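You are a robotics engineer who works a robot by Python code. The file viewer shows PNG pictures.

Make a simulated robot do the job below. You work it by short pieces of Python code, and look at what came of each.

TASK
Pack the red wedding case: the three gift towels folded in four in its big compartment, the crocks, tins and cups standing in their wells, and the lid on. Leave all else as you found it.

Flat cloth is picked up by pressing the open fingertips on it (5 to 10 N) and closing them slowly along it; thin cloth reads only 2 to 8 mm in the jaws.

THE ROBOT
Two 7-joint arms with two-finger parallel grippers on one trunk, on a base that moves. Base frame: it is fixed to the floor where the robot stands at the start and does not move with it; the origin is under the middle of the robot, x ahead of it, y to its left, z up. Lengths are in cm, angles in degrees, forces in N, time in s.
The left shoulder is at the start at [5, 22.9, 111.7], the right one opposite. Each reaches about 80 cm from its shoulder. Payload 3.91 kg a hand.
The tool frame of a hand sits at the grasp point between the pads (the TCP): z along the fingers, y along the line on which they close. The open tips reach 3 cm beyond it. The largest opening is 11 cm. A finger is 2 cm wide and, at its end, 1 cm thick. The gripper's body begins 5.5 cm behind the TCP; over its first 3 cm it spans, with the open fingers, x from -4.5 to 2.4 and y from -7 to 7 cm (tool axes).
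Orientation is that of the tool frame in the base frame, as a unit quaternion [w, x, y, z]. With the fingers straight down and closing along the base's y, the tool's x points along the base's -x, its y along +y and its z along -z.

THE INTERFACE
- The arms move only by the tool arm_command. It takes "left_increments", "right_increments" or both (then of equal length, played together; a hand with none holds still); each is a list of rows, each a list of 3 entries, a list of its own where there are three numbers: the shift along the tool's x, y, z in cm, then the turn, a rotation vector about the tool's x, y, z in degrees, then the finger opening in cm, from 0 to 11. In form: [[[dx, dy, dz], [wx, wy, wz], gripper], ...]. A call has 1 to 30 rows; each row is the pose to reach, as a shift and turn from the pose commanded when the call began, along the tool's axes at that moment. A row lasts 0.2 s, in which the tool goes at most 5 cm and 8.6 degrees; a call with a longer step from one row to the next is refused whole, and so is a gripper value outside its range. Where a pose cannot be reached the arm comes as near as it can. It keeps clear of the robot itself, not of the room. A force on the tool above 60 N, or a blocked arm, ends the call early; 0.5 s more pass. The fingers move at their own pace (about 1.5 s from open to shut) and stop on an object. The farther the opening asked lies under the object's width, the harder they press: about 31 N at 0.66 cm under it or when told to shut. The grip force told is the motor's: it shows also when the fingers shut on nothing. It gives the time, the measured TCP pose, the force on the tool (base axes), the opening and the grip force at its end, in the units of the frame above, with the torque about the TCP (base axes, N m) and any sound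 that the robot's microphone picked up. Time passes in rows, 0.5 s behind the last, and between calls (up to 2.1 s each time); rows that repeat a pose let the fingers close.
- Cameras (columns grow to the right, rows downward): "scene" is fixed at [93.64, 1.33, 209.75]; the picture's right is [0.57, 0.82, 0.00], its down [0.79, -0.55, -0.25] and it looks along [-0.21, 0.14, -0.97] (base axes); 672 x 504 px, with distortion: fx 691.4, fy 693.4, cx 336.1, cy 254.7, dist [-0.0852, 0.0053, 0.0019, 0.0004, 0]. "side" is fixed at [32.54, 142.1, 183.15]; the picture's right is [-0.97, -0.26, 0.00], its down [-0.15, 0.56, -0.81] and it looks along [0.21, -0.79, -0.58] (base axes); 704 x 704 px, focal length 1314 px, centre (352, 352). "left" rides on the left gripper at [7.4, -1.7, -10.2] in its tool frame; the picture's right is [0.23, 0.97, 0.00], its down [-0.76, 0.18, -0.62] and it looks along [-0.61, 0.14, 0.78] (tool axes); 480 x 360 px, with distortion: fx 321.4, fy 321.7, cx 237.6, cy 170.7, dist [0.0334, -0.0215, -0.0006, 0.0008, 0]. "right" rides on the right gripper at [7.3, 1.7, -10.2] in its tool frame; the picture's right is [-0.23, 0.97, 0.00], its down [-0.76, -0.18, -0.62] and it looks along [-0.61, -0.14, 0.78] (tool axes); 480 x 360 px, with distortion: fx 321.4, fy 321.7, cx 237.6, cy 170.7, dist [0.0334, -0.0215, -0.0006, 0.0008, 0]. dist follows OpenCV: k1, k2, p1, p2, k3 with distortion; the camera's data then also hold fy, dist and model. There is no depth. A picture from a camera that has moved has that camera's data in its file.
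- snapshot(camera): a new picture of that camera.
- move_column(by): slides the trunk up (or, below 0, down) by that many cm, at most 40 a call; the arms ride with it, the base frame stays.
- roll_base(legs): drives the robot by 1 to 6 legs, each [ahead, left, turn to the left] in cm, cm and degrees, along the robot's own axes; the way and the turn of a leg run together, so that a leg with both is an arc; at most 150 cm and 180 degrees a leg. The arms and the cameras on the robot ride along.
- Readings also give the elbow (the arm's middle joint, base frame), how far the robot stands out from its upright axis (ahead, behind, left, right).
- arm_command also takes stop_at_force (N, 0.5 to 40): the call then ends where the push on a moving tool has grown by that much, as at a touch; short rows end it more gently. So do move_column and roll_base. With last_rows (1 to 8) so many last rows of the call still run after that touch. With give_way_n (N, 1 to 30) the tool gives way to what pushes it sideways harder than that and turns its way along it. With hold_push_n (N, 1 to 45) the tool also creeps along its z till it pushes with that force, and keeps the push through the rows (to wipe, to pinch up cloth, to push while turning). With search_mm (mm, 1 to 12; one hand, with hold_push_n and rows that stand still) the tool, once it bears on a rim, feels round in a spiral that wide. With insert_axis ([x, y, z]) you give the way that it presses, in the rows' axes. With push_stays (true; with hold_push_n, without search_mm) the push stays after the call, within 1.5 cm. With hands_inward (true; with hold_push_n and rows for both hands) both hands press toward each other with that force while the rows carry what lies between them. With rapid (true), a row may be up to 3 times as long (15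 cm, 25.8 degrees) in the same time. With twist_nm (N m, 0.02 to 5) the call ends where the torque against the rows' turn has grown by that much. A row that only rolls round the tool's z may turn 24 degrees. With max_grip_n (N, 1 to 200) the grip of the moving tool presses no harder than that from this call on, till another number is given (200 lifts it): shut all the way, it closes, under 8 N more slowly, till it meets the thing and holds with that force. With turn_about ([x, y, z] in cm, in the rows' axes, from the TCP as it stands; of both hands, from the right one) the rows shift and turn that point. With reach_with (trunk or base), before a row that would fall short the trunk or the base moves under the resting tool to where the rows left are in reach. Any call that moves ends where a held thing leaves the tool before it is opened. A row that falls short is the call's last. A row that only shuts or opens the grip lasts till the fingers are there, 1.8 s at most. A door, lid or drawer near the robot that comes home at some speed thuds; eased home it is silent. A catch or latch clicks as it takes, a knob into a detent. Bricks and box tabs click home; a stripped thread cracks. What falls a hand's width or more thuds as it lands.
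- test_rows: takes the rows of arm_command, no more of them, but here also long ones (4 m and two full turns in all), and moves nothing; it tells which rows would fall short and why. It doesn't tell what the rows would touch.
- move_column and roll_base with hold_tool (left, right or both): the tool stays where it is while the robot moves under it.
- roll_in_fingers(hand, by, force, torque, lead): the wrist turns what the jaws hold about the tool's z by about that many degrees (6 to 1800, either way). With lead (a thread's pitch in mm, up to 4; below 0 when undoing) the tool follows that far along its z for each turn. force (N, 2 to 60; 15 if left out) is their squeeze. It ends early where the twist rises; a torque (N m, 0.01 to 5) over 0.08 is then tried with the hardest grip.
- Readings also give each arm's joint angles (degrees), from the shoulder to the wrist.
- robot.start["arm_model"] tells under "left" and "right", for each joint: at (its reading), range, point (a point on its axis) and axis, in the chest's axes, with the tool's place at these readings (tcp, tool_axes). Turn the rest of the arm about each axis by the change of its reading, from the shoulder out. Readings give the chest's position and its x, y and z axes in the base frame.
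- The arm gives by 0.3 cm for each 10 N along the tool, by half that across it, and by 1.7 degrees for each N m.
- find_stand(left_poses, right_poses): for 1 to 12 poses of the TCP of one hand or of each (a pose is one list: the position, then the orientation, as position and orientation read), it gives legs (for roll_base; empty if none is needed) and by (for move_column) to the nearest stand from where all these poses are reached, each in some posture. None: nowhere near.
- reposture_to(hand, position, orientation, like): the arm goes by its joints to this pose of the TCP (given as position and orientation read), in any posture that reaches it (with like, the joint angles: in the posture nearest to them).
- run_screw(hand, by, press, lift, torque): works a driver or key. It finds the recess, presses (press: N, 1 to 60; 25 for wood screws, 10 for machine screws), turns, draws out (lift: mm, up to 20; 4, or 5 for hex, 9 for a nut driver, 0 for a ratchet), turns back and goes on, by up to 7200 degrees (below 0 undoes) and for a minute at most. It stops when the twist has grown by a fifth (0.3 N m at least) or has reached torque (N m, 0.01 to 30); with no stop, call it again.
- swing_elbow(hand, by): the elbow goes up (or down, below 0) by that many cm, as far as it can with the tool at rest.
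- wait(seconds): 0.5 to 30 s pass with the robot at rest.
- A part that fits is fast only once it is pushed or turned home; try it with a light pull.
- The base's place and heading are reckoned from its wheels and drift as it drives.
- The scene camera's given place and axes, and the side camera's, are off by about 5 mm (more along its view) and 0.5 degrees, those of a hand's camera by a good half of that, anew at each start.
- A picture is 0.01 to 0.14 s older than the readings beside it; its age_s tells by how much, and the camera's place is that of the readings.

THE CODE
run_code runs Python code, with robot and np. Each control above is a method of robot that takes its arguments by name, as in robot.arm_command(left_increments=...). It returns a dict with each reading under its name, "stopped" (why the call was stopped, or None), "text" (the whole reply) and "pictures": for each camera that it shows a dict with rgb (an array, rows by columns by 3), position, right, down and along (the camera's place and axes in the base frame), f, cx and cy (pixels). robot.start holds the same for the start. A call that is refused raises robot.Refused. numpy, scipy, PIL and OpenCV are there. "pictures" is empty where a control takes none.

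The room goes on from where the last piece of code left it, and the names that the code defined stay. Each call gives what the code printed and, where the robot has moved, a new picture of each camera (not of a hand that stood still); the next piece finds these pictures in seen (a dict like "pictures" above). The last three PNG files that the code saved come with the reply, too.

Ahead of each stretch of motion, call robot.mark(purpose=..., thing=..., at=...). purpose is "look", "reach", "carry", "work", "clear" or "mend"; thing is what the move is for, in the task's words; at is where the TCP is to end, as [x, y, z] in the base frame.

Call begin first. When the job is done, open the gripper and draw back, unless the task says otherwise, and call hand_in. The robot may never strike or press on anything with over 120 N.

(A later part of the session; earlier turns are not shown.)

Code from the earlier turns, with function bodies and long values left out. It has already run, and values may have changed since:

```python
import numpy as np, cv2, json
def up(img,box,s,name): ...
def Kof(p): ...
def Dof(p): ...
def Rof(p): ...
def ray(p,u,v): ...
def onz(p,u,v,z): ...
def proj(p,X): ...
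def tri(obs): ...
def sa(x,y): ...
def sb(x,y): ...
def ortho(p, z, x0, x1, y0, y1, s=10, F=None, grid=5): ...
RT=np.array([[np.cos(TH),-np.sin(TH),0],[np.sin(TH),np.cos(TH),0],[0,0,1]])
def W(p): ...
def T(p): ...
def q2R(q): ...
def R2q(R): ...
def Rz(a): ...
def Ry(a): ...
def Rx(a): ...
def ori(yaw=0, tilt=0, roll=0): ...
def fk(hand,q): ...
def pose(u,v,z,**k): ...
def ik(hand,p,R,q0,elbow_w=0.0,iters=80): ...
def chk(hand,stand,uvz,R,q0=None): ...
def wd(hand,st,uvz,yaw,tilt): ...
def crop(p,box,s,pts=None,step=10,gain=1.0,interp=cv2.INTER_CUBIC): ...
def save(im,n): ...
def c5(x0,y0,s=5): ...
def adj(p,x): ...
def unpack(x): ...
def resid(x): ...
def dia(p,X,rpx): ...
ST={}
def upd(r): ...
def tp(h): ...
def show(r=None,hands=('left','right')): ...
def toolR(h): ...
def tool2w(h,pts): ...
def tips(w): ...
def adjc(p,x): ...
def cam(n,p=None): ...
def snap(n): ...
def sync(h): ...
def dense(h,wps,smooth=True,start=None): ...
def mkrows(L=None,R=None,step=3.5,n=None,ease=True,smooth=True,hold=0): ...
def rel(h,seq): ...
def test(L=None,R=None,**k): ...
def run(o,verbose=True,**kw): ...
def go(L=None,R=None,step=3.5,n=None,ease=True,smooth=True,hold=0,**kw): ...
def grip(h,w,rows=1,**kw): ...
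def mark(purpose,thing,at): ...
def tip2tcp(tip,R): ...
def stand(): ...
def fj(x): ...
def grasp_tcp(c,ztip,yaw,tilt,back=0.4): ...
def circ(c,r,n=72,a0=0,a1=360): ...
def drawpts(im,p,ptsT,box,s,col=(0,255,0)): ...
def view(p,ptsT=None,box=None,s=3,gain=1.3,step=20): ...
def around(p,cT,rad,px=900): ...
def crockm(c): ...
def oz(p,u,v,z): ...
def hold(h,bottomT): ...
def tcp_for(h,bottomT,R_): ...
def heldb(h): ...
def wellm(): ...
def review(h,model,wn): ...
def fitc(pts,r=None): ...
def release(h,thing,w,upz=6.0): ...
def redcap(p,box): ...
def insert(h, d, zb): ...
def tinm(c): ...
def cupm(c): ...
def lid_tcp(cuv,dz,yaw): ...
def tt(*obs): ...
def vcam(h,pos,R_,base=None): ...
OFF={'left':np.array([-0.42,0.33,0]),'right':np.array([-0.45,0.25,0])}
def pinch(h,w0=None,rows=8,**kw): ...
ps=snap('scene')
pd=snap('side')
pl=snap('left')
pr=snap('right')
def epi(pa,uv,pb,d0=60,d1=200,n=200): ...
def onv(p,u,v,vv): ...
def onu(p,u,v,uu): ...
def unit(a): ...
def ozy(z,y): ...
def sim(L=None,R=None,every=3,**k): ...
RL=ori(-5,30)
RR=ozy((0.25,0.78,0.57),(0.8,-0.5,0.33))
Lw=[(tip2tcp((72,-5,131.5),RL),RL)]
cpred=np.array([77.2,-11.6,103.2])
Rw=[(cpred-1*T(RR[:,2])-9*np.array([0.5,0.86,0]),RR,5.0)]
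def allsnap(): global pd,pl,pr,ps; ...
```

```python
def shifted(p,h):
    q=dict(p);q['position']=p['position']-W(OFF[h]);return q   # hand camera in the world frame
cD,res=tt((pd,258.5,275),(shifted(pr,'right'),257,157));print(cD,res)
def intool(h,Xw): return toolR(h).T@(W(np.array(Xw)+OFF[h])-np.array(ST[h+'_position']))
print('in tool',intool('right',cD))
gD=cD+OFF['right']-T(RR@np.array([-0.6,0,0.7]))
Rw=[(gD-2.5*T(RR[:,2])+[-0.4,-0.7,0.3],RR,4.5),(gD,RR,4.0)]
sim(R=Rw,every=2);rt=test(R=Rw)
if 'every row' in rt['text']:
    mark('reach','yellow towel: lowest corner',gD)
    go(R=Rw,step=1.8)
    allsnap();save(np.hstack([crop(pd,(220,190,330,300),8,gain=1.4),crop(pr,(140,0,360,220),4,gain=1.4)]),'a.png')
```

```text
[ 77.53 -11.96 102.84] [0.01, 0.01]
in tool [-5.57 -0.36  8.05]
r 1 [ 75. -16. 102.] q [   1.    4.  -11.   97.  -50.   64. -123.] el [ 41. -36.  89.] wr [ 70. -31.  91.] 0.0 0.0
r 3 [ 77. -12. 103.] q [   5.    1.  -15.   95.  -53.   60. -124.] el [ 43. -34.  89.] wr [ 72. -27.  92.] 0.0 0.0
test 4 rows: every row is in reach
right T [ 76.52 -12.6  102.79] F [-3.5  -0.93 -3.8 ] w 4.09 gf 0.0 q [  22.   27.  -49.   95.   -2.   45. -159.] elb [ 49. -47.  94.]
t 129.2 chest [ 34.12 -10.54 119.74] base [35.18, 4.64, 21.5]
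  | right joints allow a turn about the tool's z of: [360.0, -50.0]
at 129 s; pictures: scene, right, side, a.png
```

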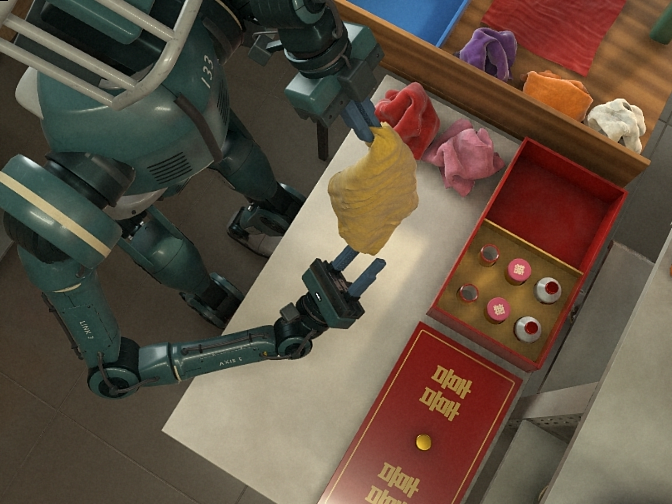

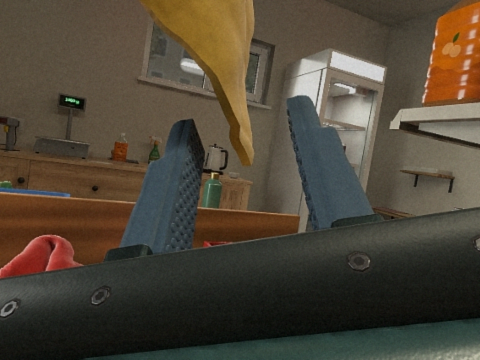

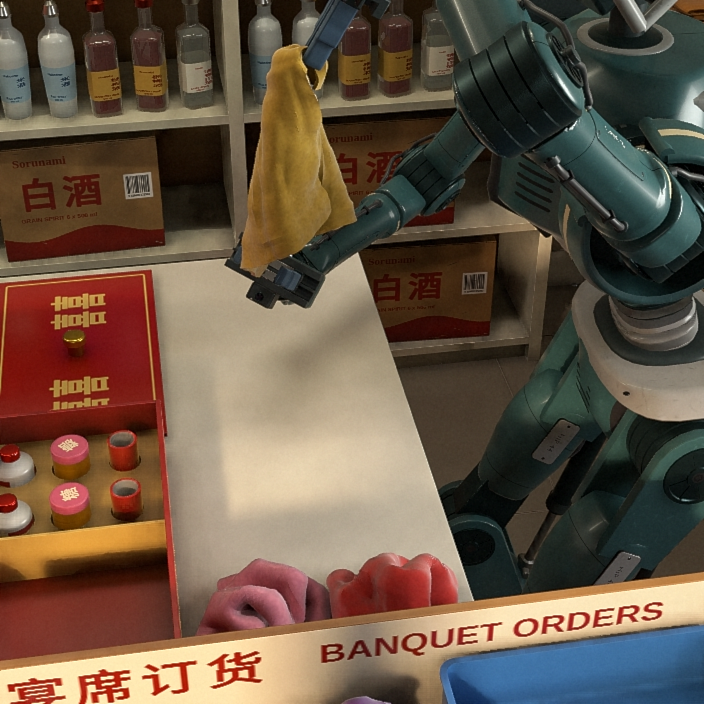

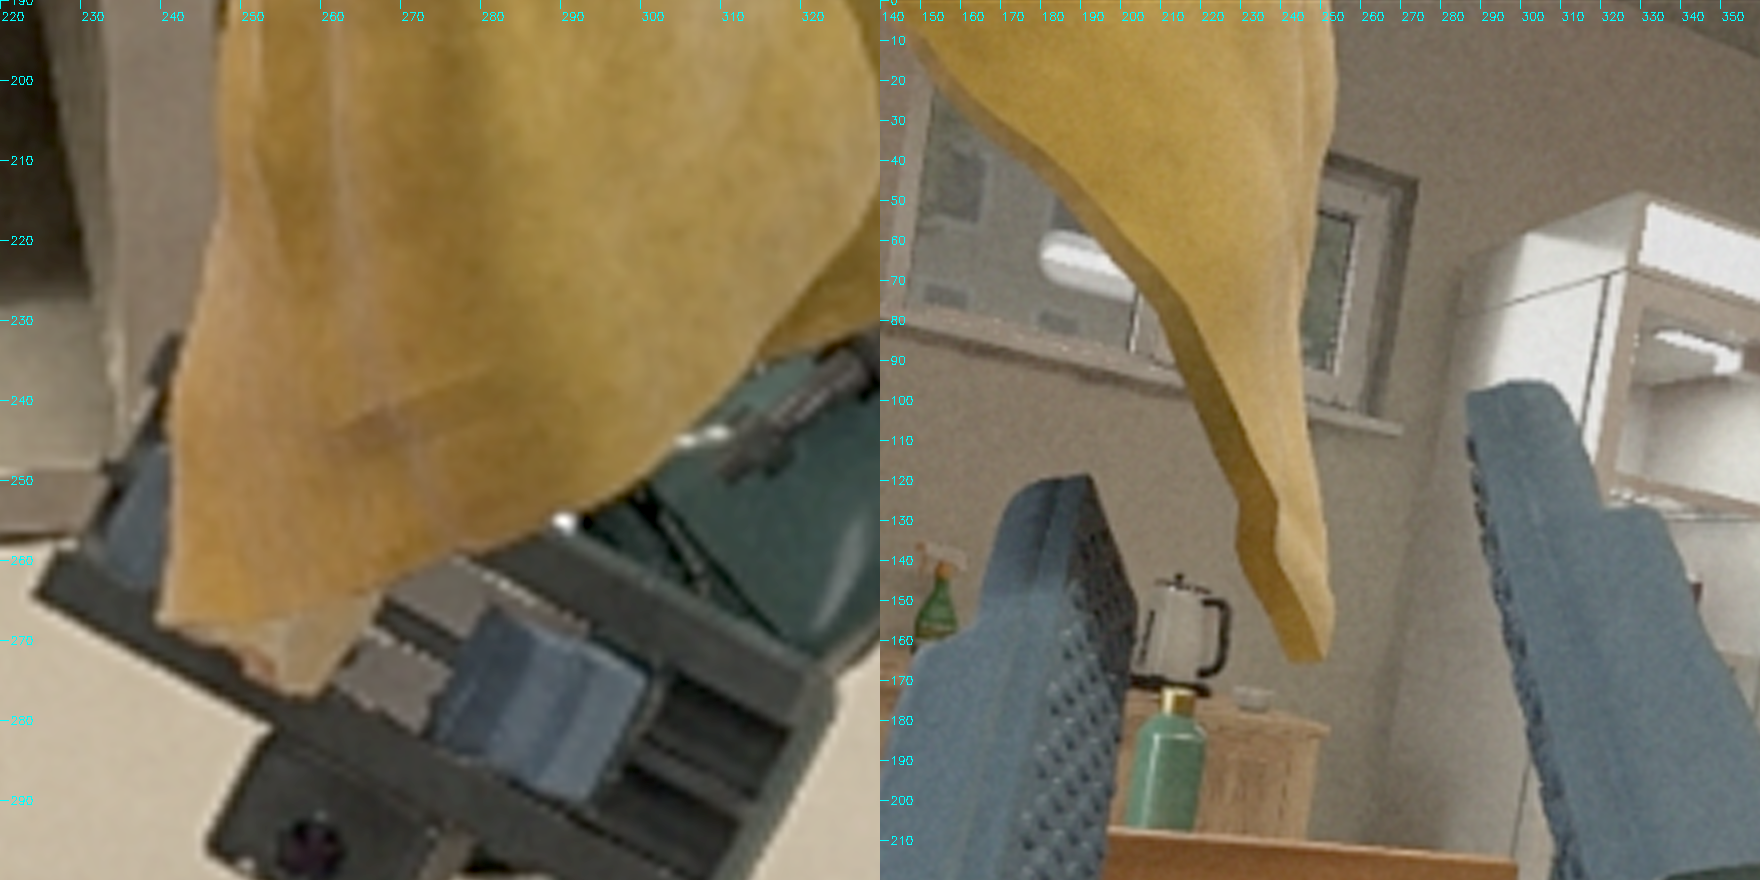

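```python
mark('work','yellow towel: take the corner',tp('right'))
r=grip('right',0,max_grip_n=25)
def tw(tip,R_,g=None): return (tip2tcp(tip,R_),R_,g)
def tipof(h): return tp(h)+3*T(toolR(h)[:,2])
def tipdist(o): return np.array([np.linalg.norm(a[0]+3*a[1][:,2]-b[0]-3*b[1][:,2]) for a,b in zip(o['left'],o['right'])]).round(1)
Rw=[tw((76,-15,108),ori(-95,-85)),tw((75,-19,115),ori(-90,-45)),tw((74,-20,121),ori(-90,-15))]
Lw=[tw((72,-1,126),ori(-35,40)),tw((73,3,116),ori(-65,58)),tw((73,-4,105),ori(-85,78))]
print(tipdist(mkrows(Lw,Rw,step=2.8)));sim(Lw,Rw,step=2.8,every=4);test(Lw,Rw)
```

```text
right T [ 76.49 -12.53 102.8 ] F [-3.53 -1.47 -3.8 ] w 0.29 gf 30.6 q [  22.   27.  -50.   95.   -2.   45. -159.] elb [ 49. -47.  94.]
t 130.8 chest [ 34.13 -10.54 119.74] base [35.18, 4.64, 21.5]
  | right joints allow a turn about the tool's z of: [360.0, -50.0]
[27.8 27.7 27.3 26.8 26.2 25.5 24.8 24.2 23.5 23.  22.5 22.1 21.9 21.9 22.  22.1 22.1 21.9 21.6 21.5 21.7 22.2 22.6]
l 3 [ 70.  -3. 133.] q [142.  37. -88. 113. 112. -89.  66.] el [ 57.  29. 140.] wr [ 60.  -0. 149.] 0.0 0.0
l 7 [ 70.  -1. 130.] q [134.  49. -83. 123. 107. -83.  54.] el [ 57.  33. 135.] wr [ 60.   5. 145.] 0.0 0.0
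l 11 [ 71.   2. 126.] q [119.  65. -75. 132. 104. -71.  34.] el [ 54.  39. 127.] wr [ 61.  12. 139.] 0.0 0.0
l 15 [ 72.   5. 119.] q [ 98.  83. -74. 135. 112. -50.  -4.] el [ 47.  42. 121.] wr [ 64.  19. 130.] 0.0 0.1
l 19 [ 72.   3. 111.] q [ 21.  68. -16. 130. 116. -47. -38.] el [ 48.  40. 109.] wr [ 68.  20. 118.] 0.0 0.0
l 22 [ 73.  -1. 106.] q [ 12.  42. -12. 122. 107. -62. -51.] el [48. 32. 97.] wr [ 71.  17. 110.] 0.0 0.0
r 3 [ 76. -15. 104.] q [  11.   20.  -24.  105.  -54.   47. -101.] el [ 45. -44.  91.] wr [ 72. -32.  98.] 0.0 0.0
r 7 [ 76. -17. 107.] q [ 26.  38. -32. 112. -59.  46. -70.] el [ 49. -52.  98.] wr [ 73. -36. 106.] 0.0 0.0
r 11 [ 76. -19. 111.] q [ 46.  47. -40. 114. -65.  57. -45.] el [ 54. -56. 105.] wr [ 74. -37. 117.] 0.0 0.0
r 15 [ 75. -21. 116.] q [ 74.  48. -54. 111. -65.  73. -31.] el [ 58. -57. 115.] wr [ 75. -36. 128.] 0.0 0.0
r 19 [ 74. -21. 121.] q [115.  43. -88. 104. -54.  79. -29.] el [ 59. -54. 130.] wr [ 74. -30. 138.] 0.0 0.0
r 22 [ 74. -21. 124.] q [ 130.   34. -100.   98.  -48.   86.  -30.] el [ 58. -50. 137.] wr [ 74. -26. 142.] 0.0 0.0
test 19 rows: every row is in reach
at 131 s; pictures: scene, right, side
```

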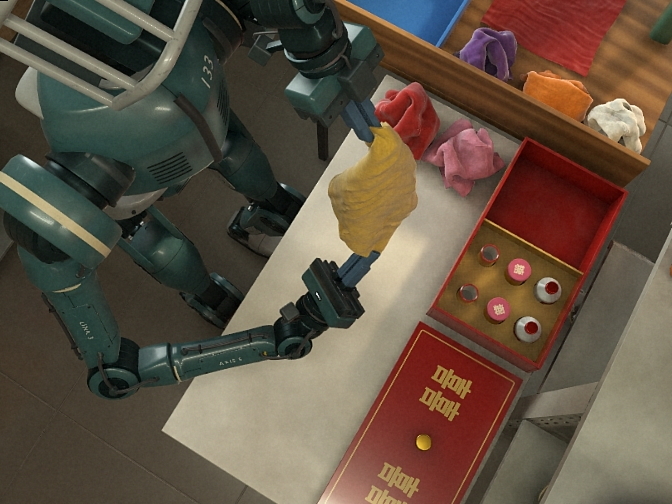

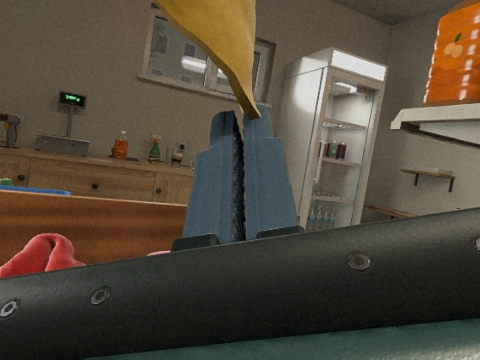

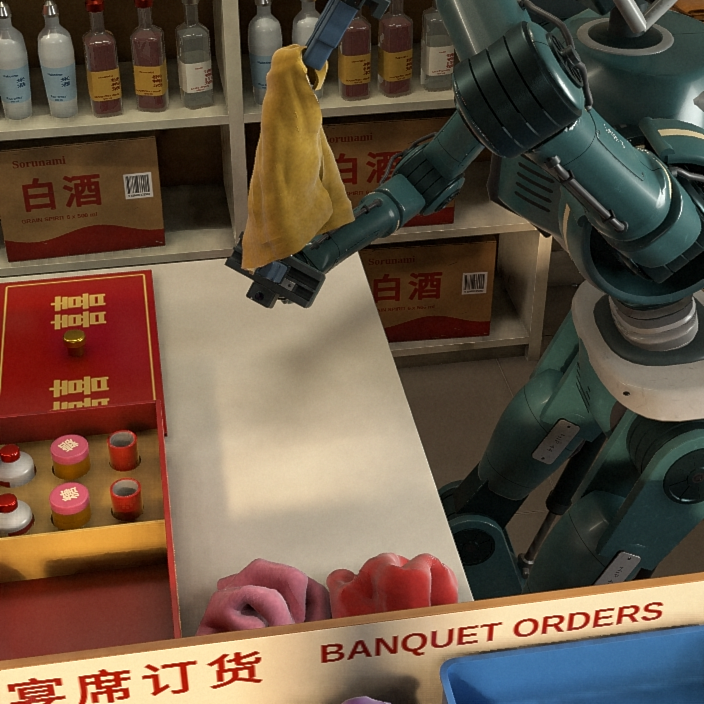

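```python
allsnap();save(np.hstack([crop(pd,(220,190,330,300),8,gain=1.4),crop(pr,(170,50,320,200),880/150,gain=1.7)[:880]]),'a.png')
save(crop(ps,(330,220,400,300),10,gain=1.4),'b.png')
print(ST['text'])
```

```text
Traceback (most recent call last):
  File "code52", line 2, in <module>
    allsnap();save(np.hstack([crop(pd,(220,190,330,300),8,gain=1.4),crop(pr,(170,50,320,200),880/150,gain=1.7)[:880]]),'a.png')
                   ~~~~~~~~~^^^^^^^^^^^^^^^^^^^^^^^^^^^^^^^^^^^^^^^^^^^^^^^^^^^^^^^^^^^^^^^^^^^^^^^^^^^^^^^^^^^^^^^^^^
ValueError: all the input array dimensions except for the concatenation axis must match exactly, but along dimension 0, the array at index 0 has size 880 and the array at index 1 has size 879
at 131 s; pictures: none, as the robot has not moved
```

```python
def hs(*ims):
    H=max(i.shape[0] for i in ims);return np.hstack([np.pad(i,((0,H-i.shape[0]),(0,4),(0,0))) for i in ims])
save(hs(crop(pd,(220,190,330,300),8,gain=1.4),crop(pr,(170,50,320,200),6,gain=1.7)),'a.png')
save(crop(ps,(330,220,400,300),10,gain=1.4),'b.png')
```

```text
at 131 s; pictures: a.png, b.png
```

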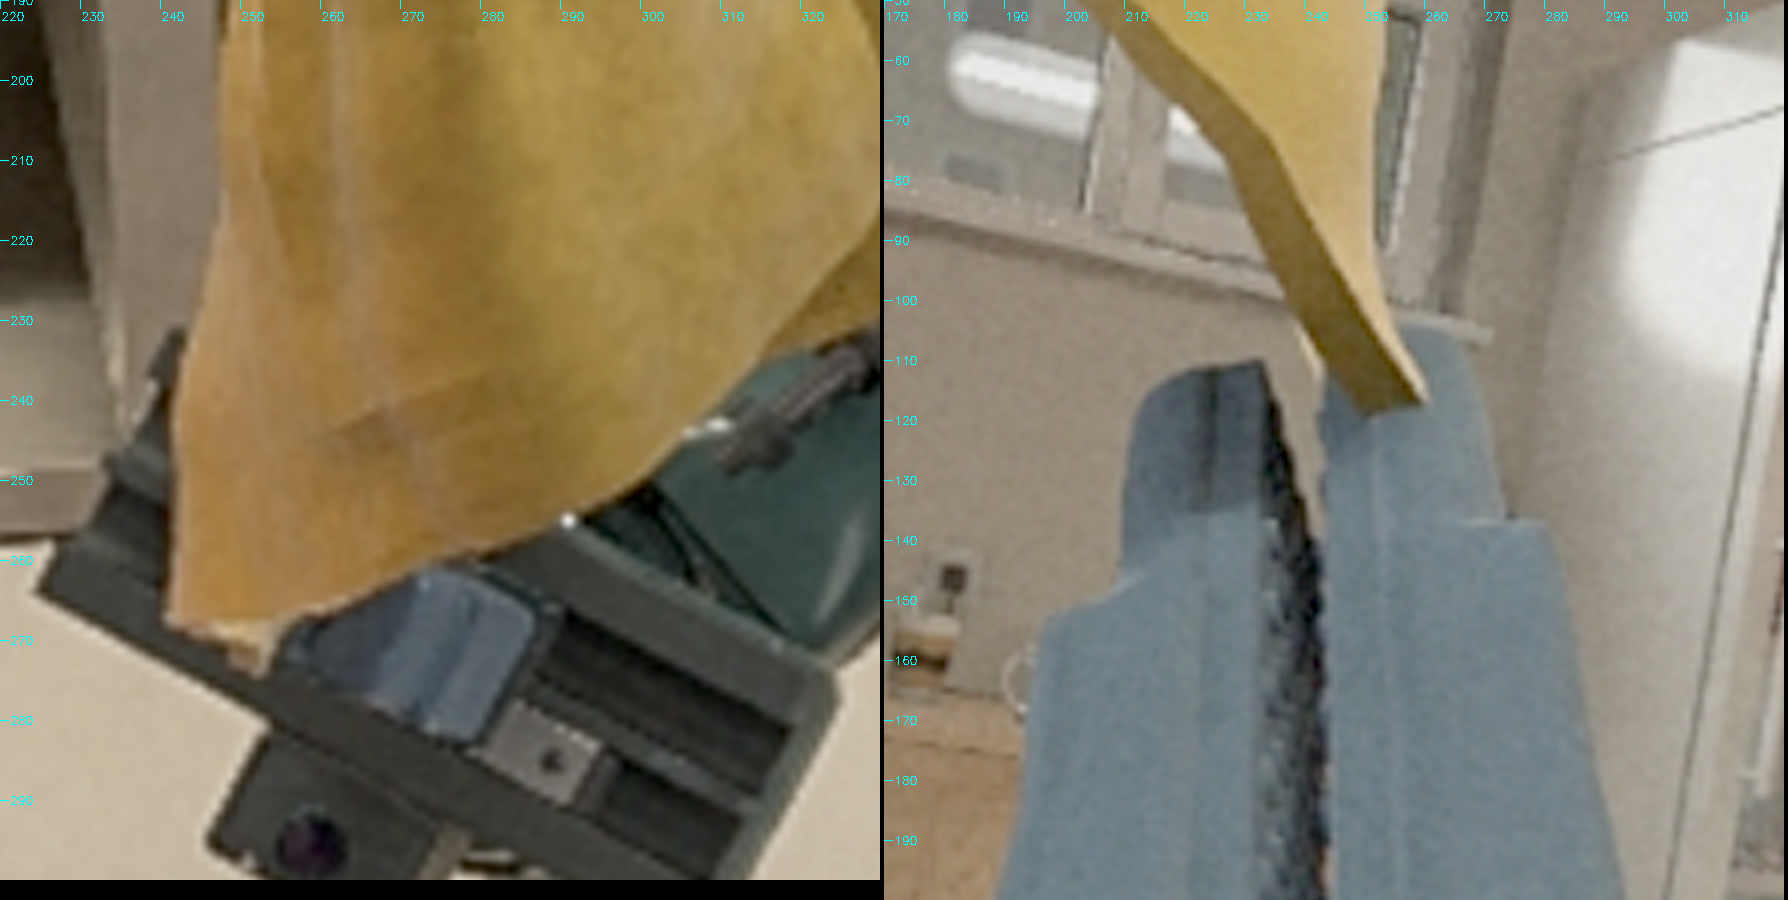

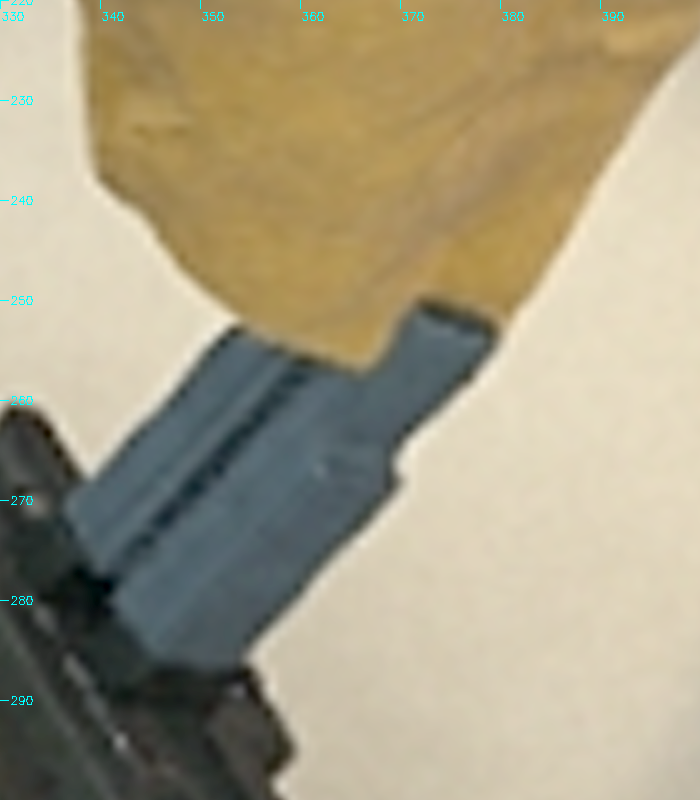

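```python
mark('work','yellow towel: raise it by the new corner',Rw[-1][0])
go(Lw[:1],Rw[:1],step=2.5)
allsnap();save(hs(crop(pd,(200,60,400,300),4,gain=1.4),crop(pr,(150,0,350,200),4.5,gain=1.7)),'a.png')
```

```text
left T [ 70.51   0.06 128.18] F [ 0.62  0.16 -0.8 ] w 0.53 gf 21.4 q [123.  53. -73. 126. 103. -84.  49.] elb [ 58.  35. 131.]
right T [ 75.59 -18.08 108.13] F [-2.47 -1.07 -3.7 ] w 0.29 gf 31.3 q [ 68.  57. -81. 112. -17.  33. -91.] elb [ 54. -59. 113.]
t 133.7 chest [ 34.12 -10.54 119.74] base [35.18, 4.64, 21.5]
  | left joints allow a turn about the tool's z of: [220.0, -120.0] | right joints allow a turn about the tool's z of: [320.0, -120.0]
at 134 s; pictures: scene, right, left, side, a.png
```

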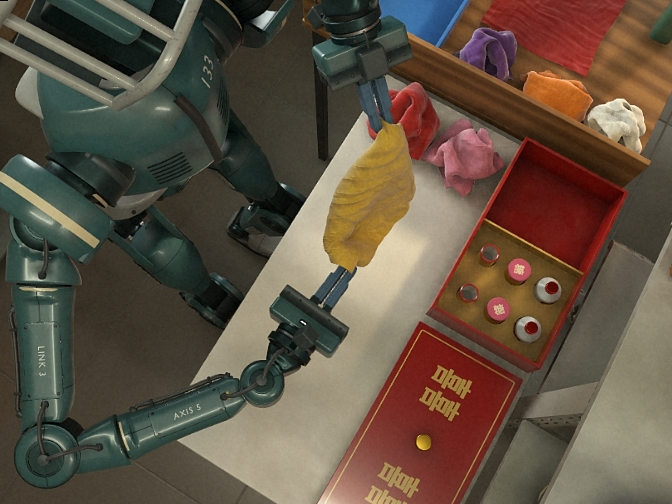

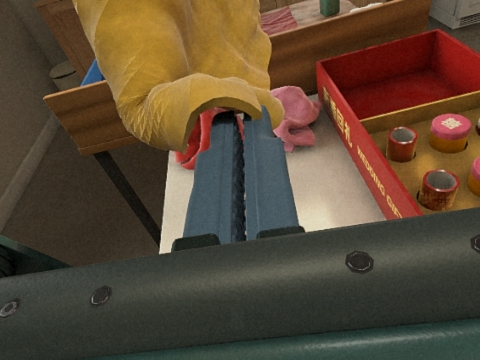

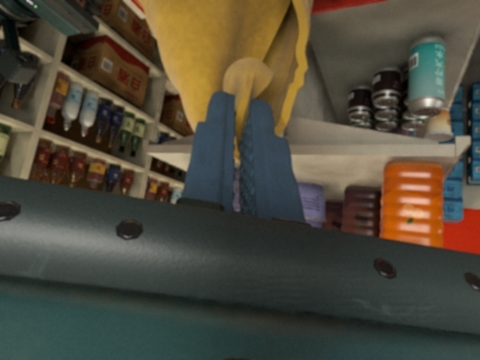

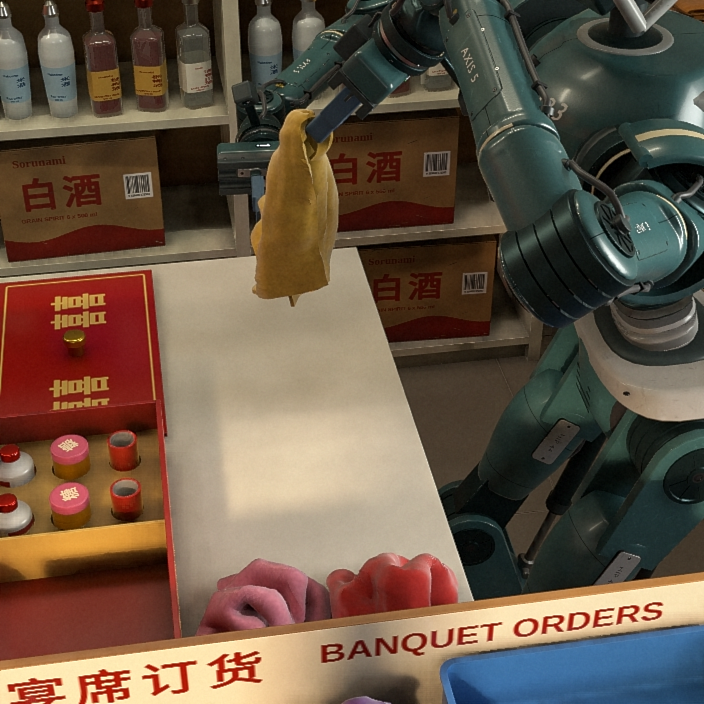

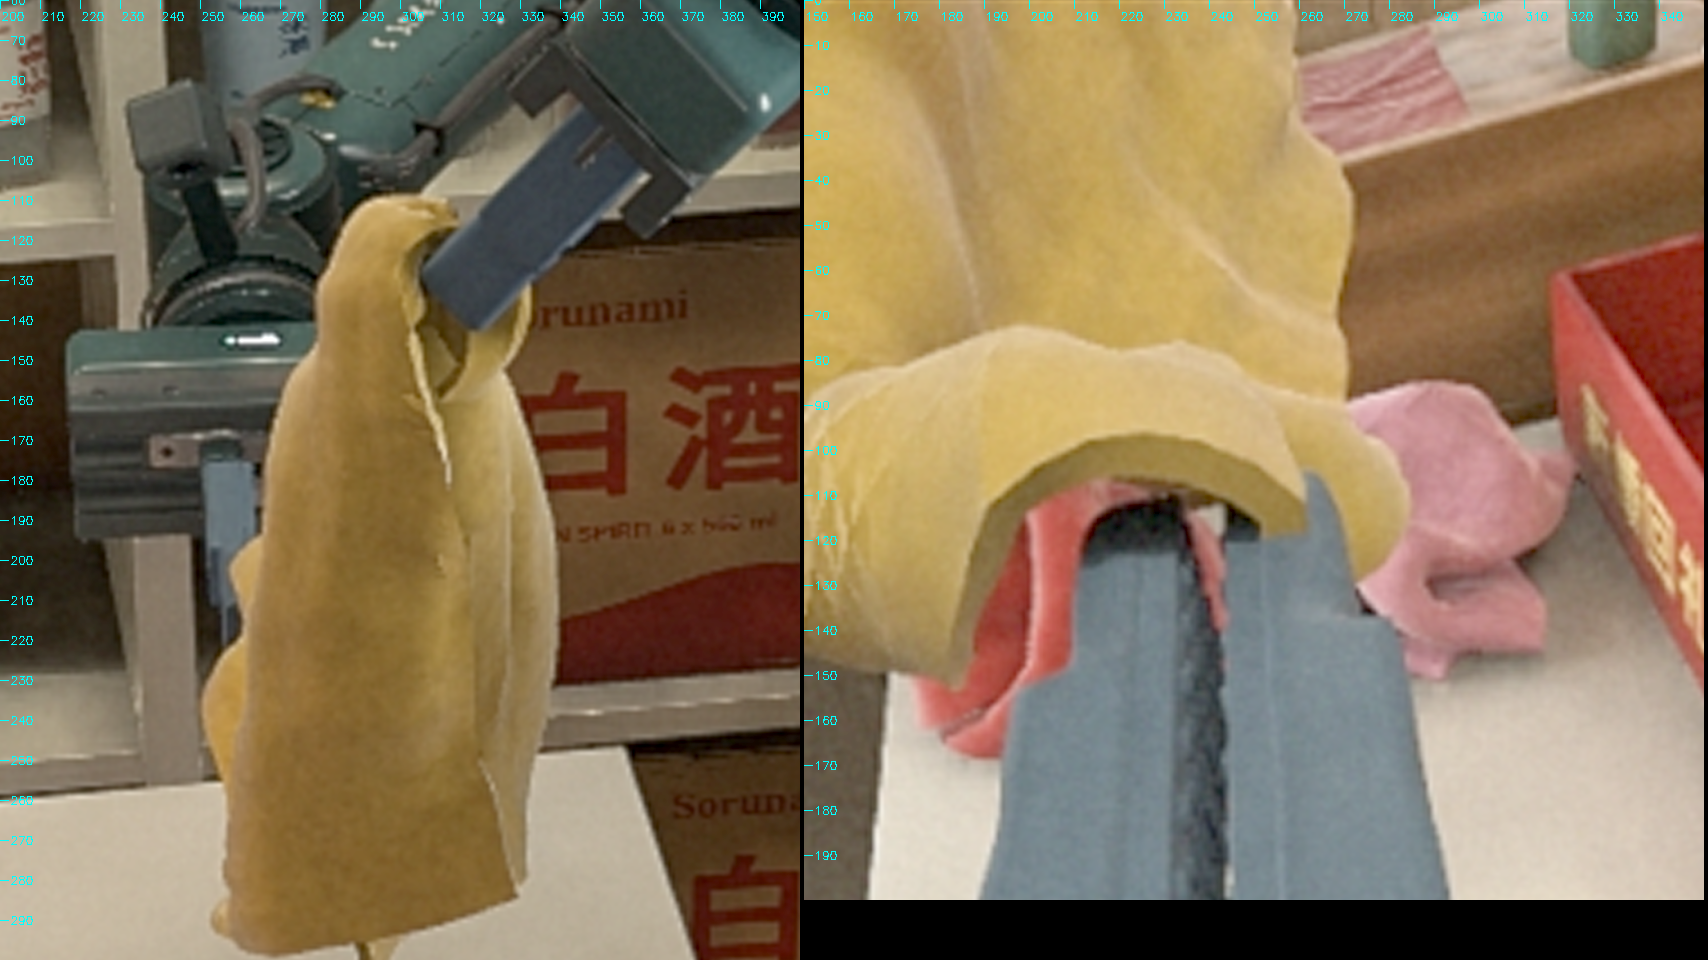

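```python
Rw2=Rw[1:];Lw2=Lw[1:]
rt=test(Lw2,Rw2)
if 'every row' in rt['text']:
    go(Lw2,Rw2,step=2.6)
    allsnap();save(hs(crop(pd,(200,40,420,360),3,gain=1.4),crop(pr,(100,0,400,220),4,gain=1.5)),'a.png')
```

```text
test 12 rows: every row is in reach
left T [ 72.88  -1.1  105.57] F [ 1.49 -0.35  0.4 ] w 0.53 gf 21.6 q [ 61.  71. -78. 122. 154. -31. -85.] elb [ 52.  40. 114.]
right T [ 73.93 -20.87 123.85] F [-0.27  0.12 -1.1 ] w 0.26 gf 31.1 q [ 133.   34. -104.   98.  -46.   84.  -31.] elb [ 57. -50. 138.]
t 137.9 chest [ 34.13 -10.54 119.76] base [35.18, 4.64, 21.5]
  | left joints allow a turn about the tool's z of: [120.0, -260.0] | right joints allow a turn about the tool's z of: [230.0, -150.0]
at 138 s; pictures: scene, right, left, side, a.png
```

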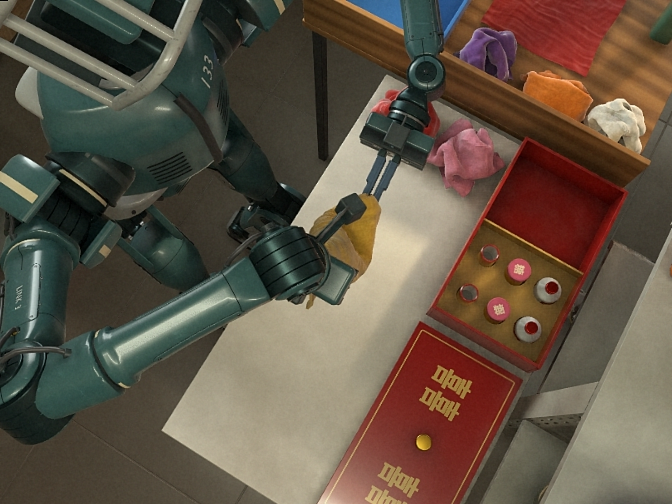

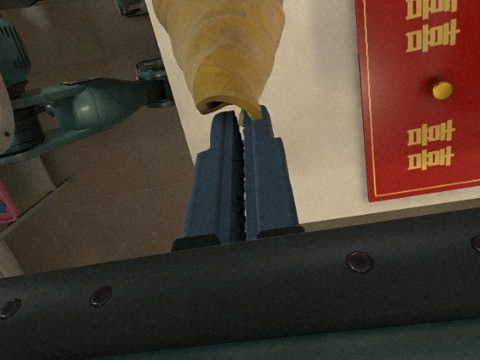

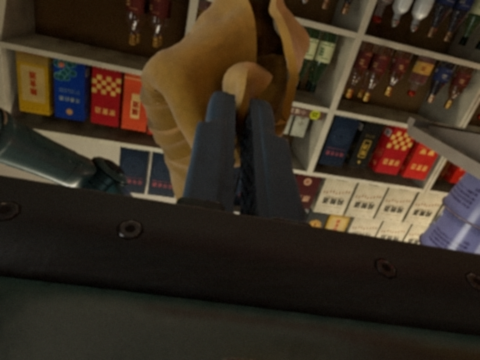

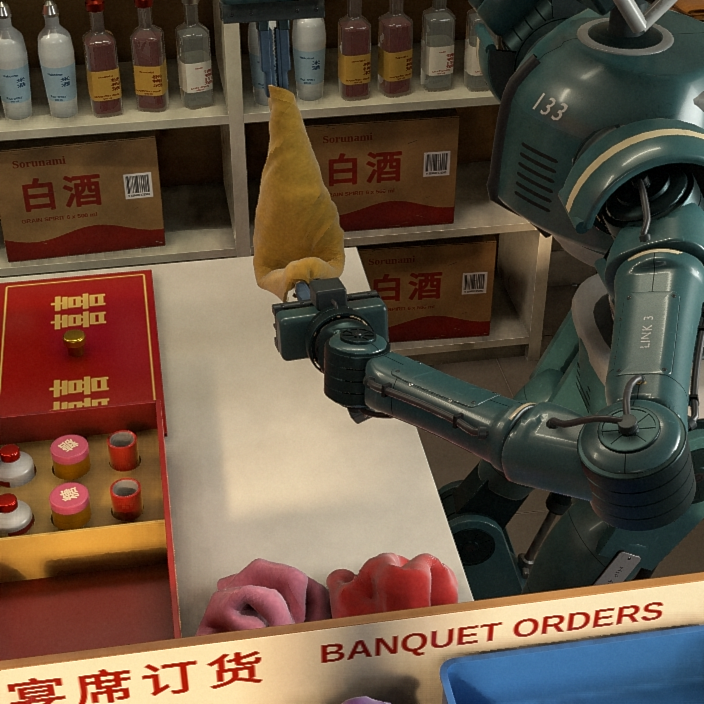

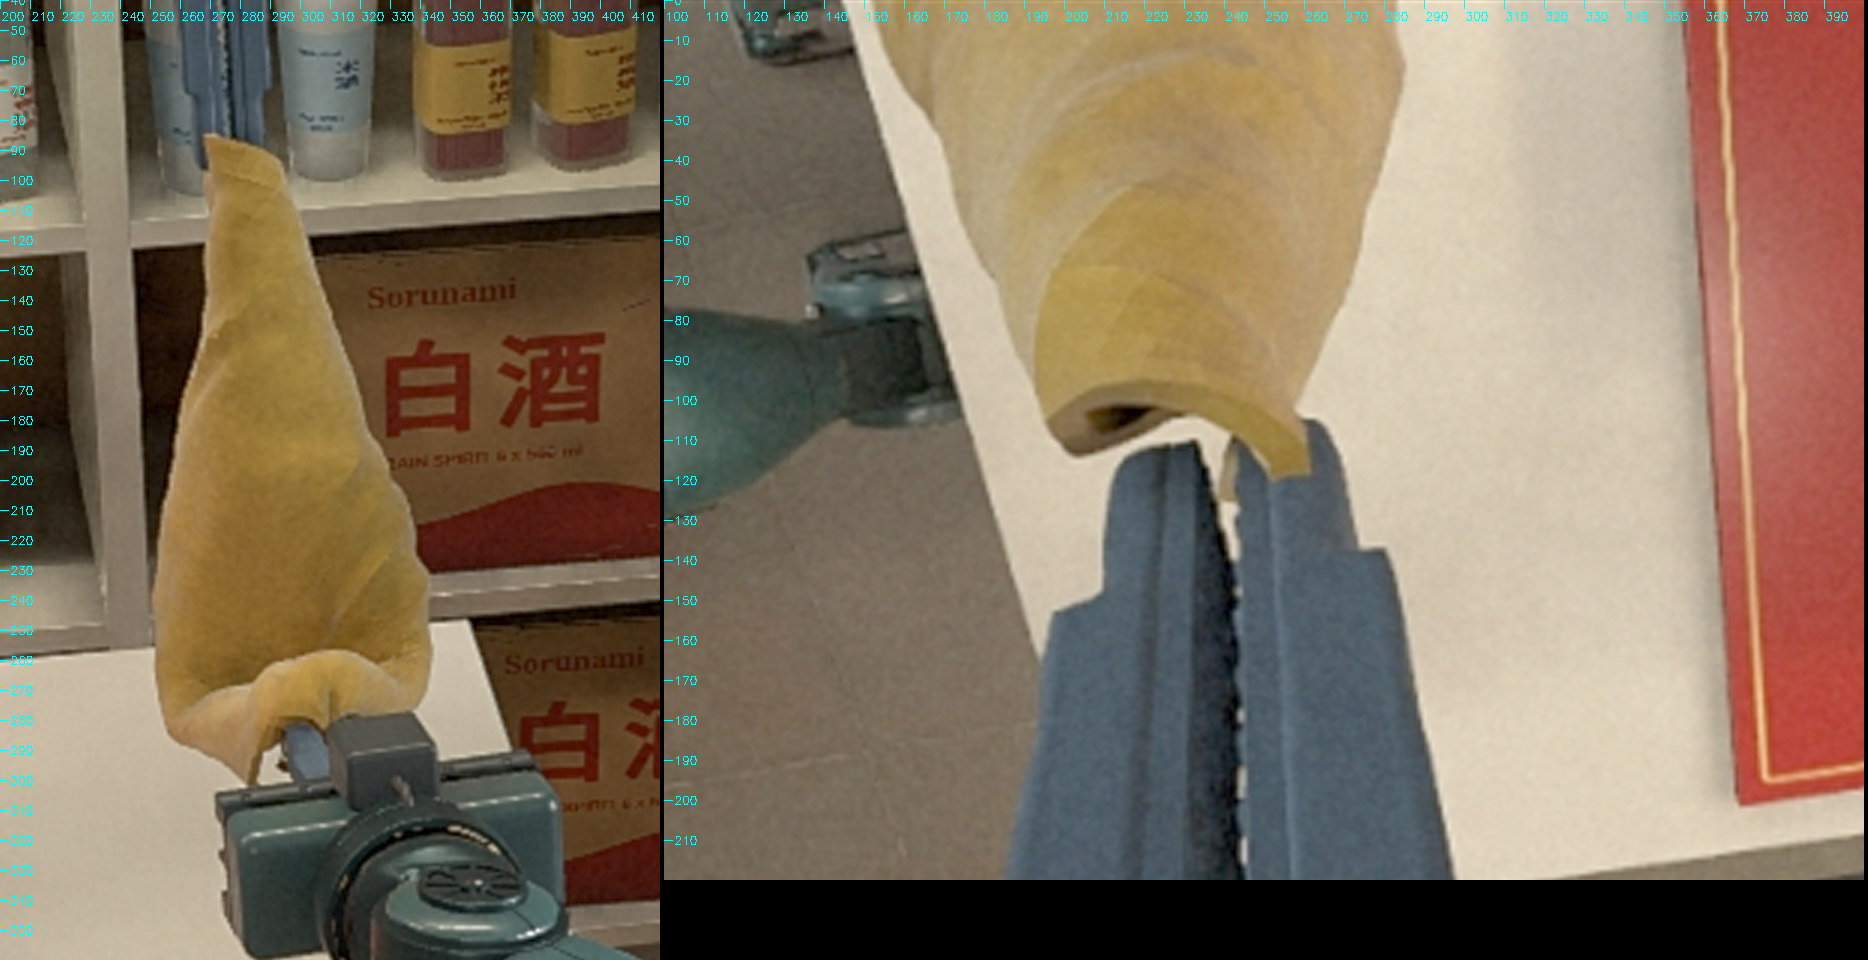

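```python
mark('clear','yellow towel',(73,6,104))
grip('left',5.0,verbose=False)
go([((73,6,104),ori(-85,72),5.0)],step=2.5,hold=5)
```

```text
left T [ 73.06   6.01 103.97] F [ 1.5 -0.8  0.3] w 4.99 gf 0.0 q [ 56.  80. -72. 118. 152. -42. -86.] elb [ 48.  42. 116.]
t 141.4 chest [ 34.12 -10.55 119.77] base [35.18, 4.64, 21.5]
  | left joints allow a turn about the tool's z of: [90.0, -260.0]
at 142 s; pictures: scene, left, side
```

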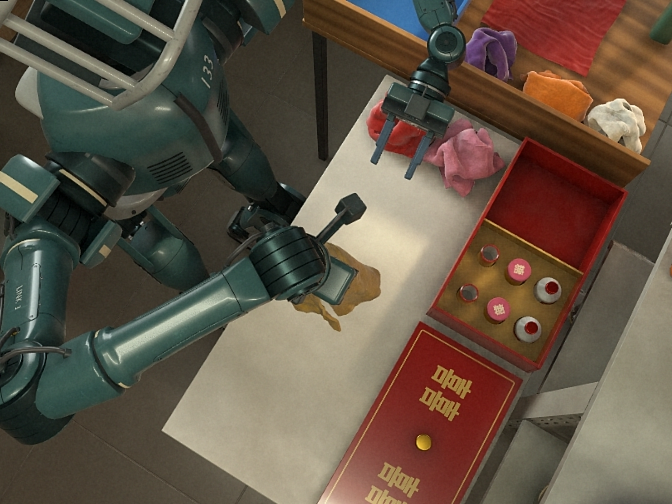

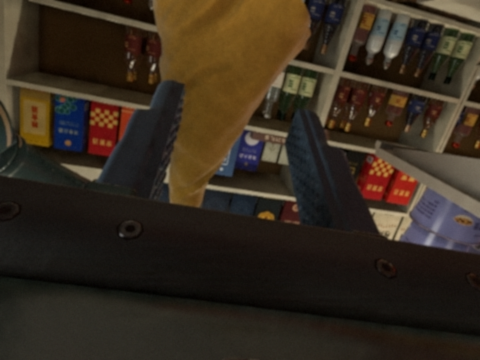

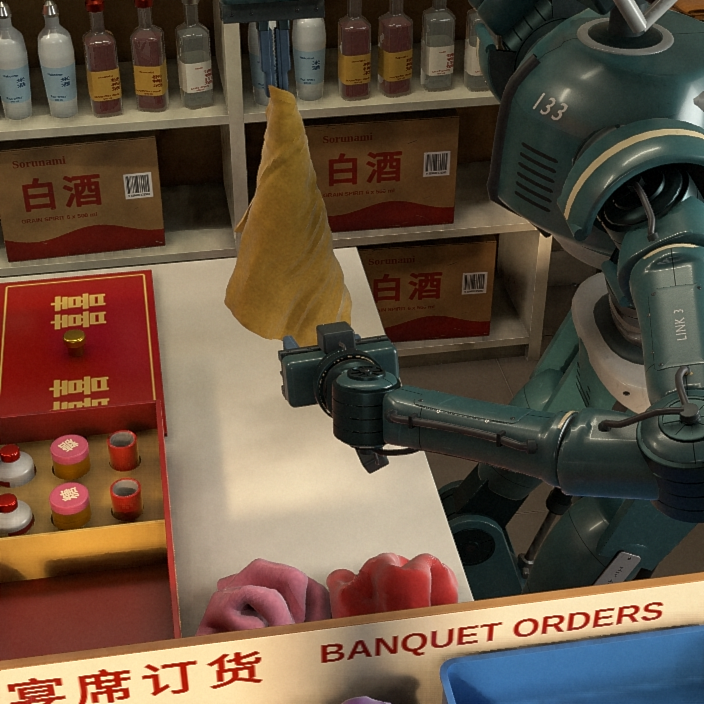

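```python
allsnap()
save(hs(crop(pd,(200,60,380,380),3,gain=1.4),crop(ps,(270,220,400,350),7,gain=1.3)),'a.png')
save(hs(crop(pr,(100,0,400,200),3,gain=1.5),crop(pl,(100,0,400,240),3,gain=1.7)),'b.png')
```

```text
at 144 s; pictures: a.png, b.png
```

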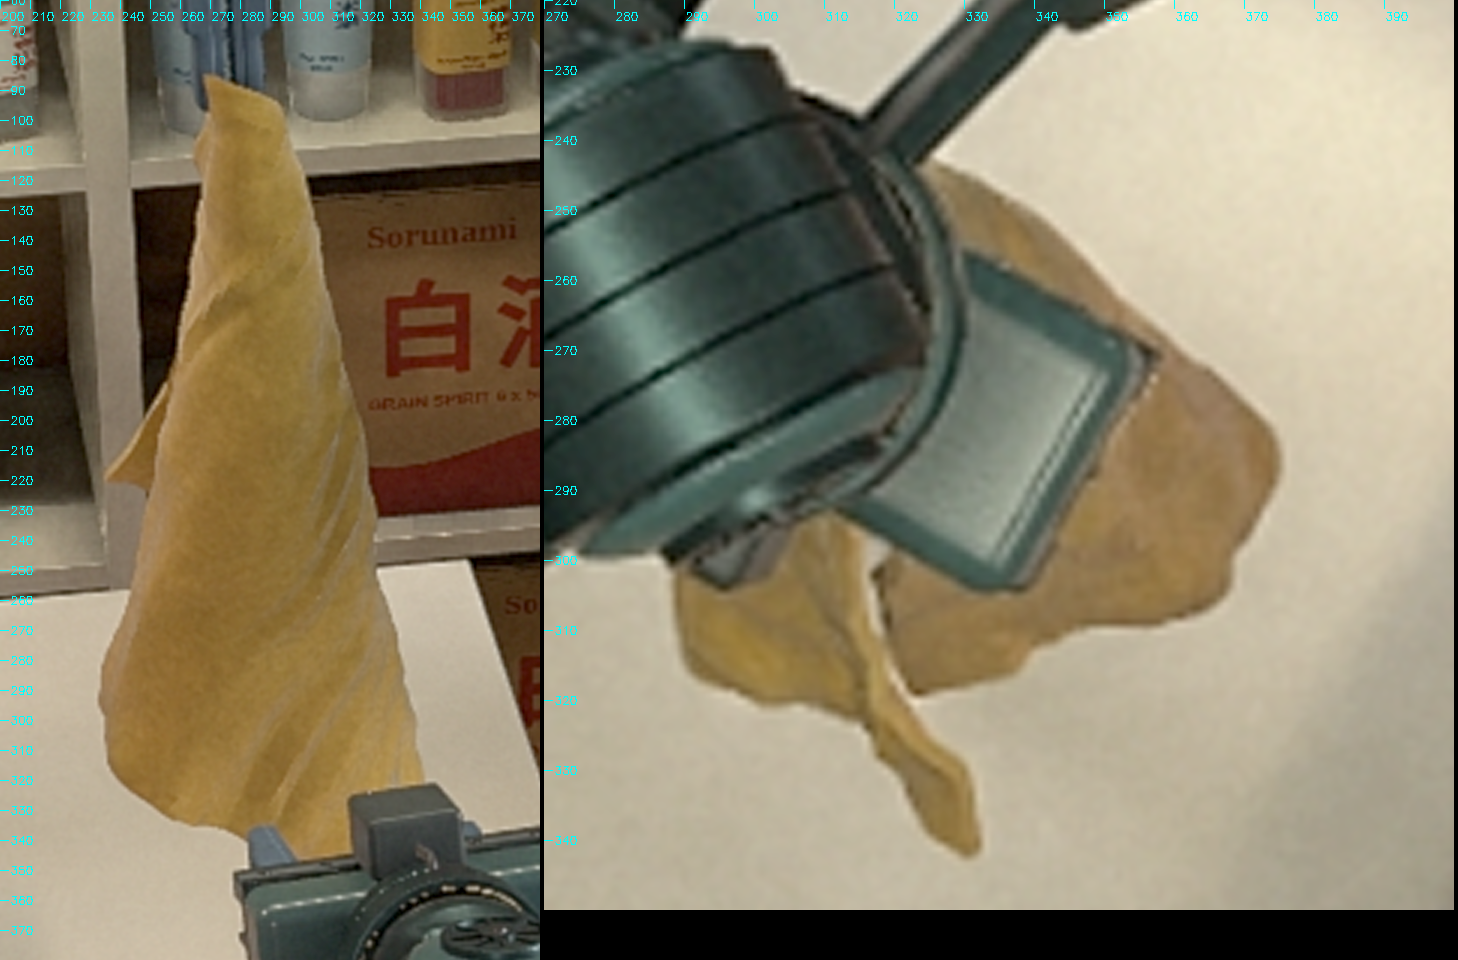

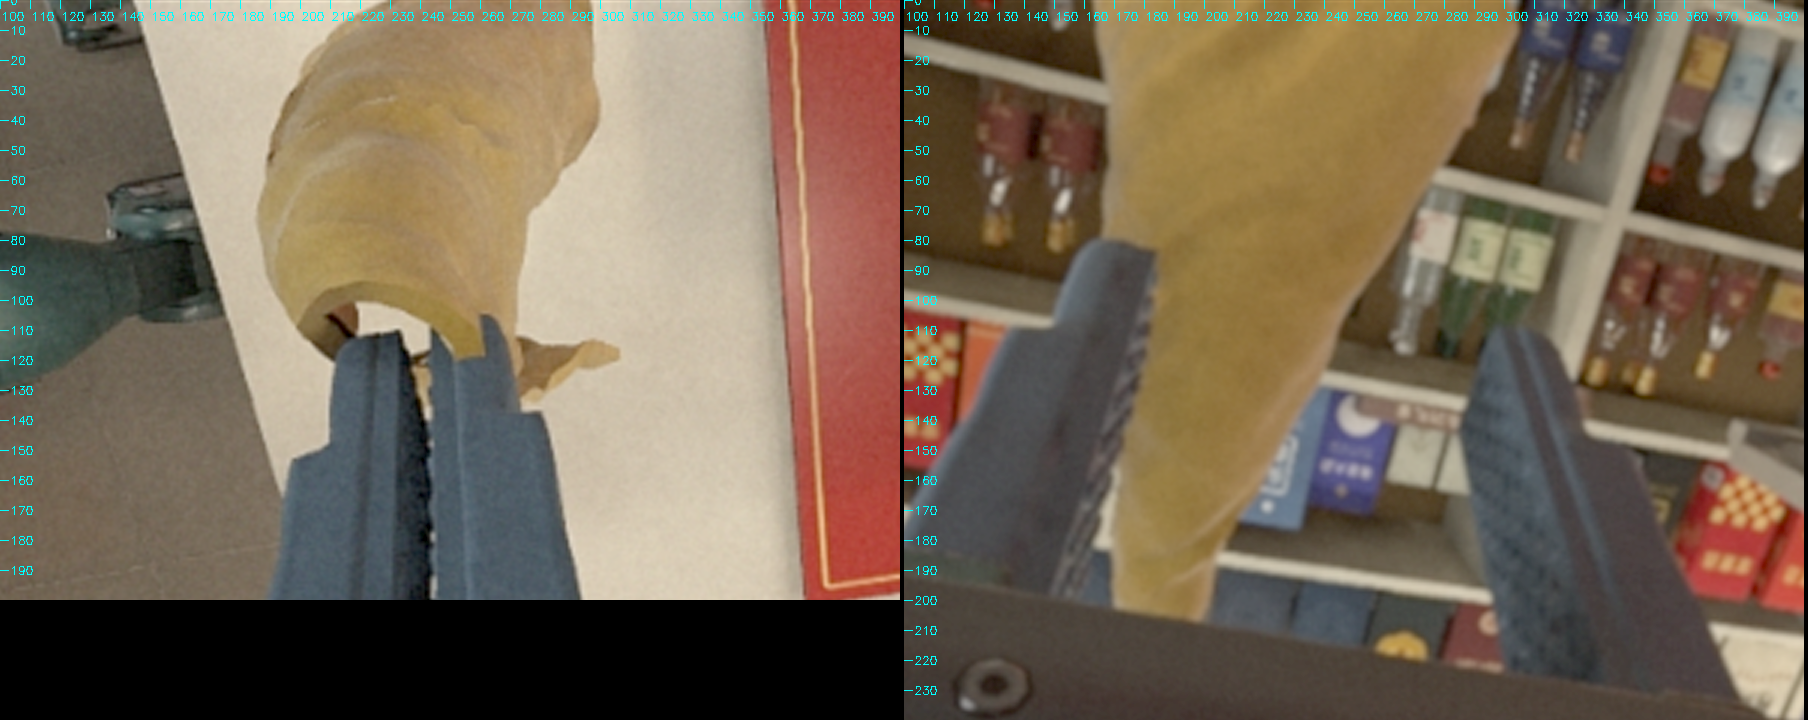

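```python
cB,res=tt((pd,235.5,220),(ps,332,342),(shifted(pr,'right'),307,118));print('B',cB,res,'to tip',np.linalg.norm(cB+OFF['right']-tipof('right')),tipof('right'))
print('flap pts',[oz(ps,*uv,cB[2]-dz) for uv,dz in [((316,322),1),((290,312),4),((323,319),0)]])
Rw=[tw((73,-21,122),ori(-40,-5)),tw((72,-22,122),ori(20,10))]
sim(R=Rw,step=3);rt=test(R=Rw)
if 'every row' in rt['text']:
    mark('work','yellow towel: turn its side corner to the left hand',Rw[-1][0])
    go(R=Rw,step=3.0,hold=4)
```

```text
B [ 78.93 -26.14 102.14] [0.14, 0.12, 0.15] to tip 20.19823274923476 [ 73.95 -20.09 120.95]
flap pts [array([ 75.14, -24.71, 101.14]), array([ 70.35, -25.11,  98.14]), array([ 75.94, -23.87, 102.14])]
r 2 [ 74. -21. 124.] q [ 133.   32. -104.   95.  -45.   88.  -45.] el [ 58. -49. 138.] wr [ 75. -25. 143.] 0.0 0.0
r 5 [ 74. -21. 125.] q [ 136.   28. -108.   93.  -42.   90.  -64.] el [ 57. -48. 140.] wr [ 75. -24. 144.] 0.0 0.0
r 8 [ 73. -21. 125.] q [ 139.   26. -111.   92.  -42.   92.  -83.] el [ 57. -46. 141.] wr [ 74. -22. 144.] 0.0 0.0
r 11 [ 73. -21. 125.] q [ 140.   27. -109.   95.  -45.   91.  -98.] el [ 56. -47. 141.] wr [ 73. -22. 144.] 0.0 0.0
r 14 [ 72. -22. 125.] q [ 140.   29. -107.   99.  -49.   90. -112.] el [ 56. -48. 141.] wr [ 71. -22. 144.] 0.0 0.0
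r 17 [ 72. -22. 125.] q [ 139.   32. -103.  104.  -54.   89. -127.] el [ 56. -49. 140.] wr [ 69. -23. 144.] 0.0 0.0
r 19 [ 72. -22. 125.] q [ 137.   34. -100.  106.  -56.   89. -133.] el [ 56. -50. 139.] wr [ 68. -23. 144.] 0.0 0.0
test 18 rows: every row is in reach
right T [ 71.45 -22.28 124.91] F [-0.33  0.48 -0.6 ] w 0.26 gf 31.0 q [ 125.   34.  -86.  106.  -63.   98. -128.] elb [ 59. -51. 135.]
t 151.5 chest [ 34.13 -10.54 119.75] base [35.18, 4.64, 21.5]
  | right joints allow a turn about the tool's z of: [330.0, -50.0]
at 152 s; pictures: scene, right, side
```

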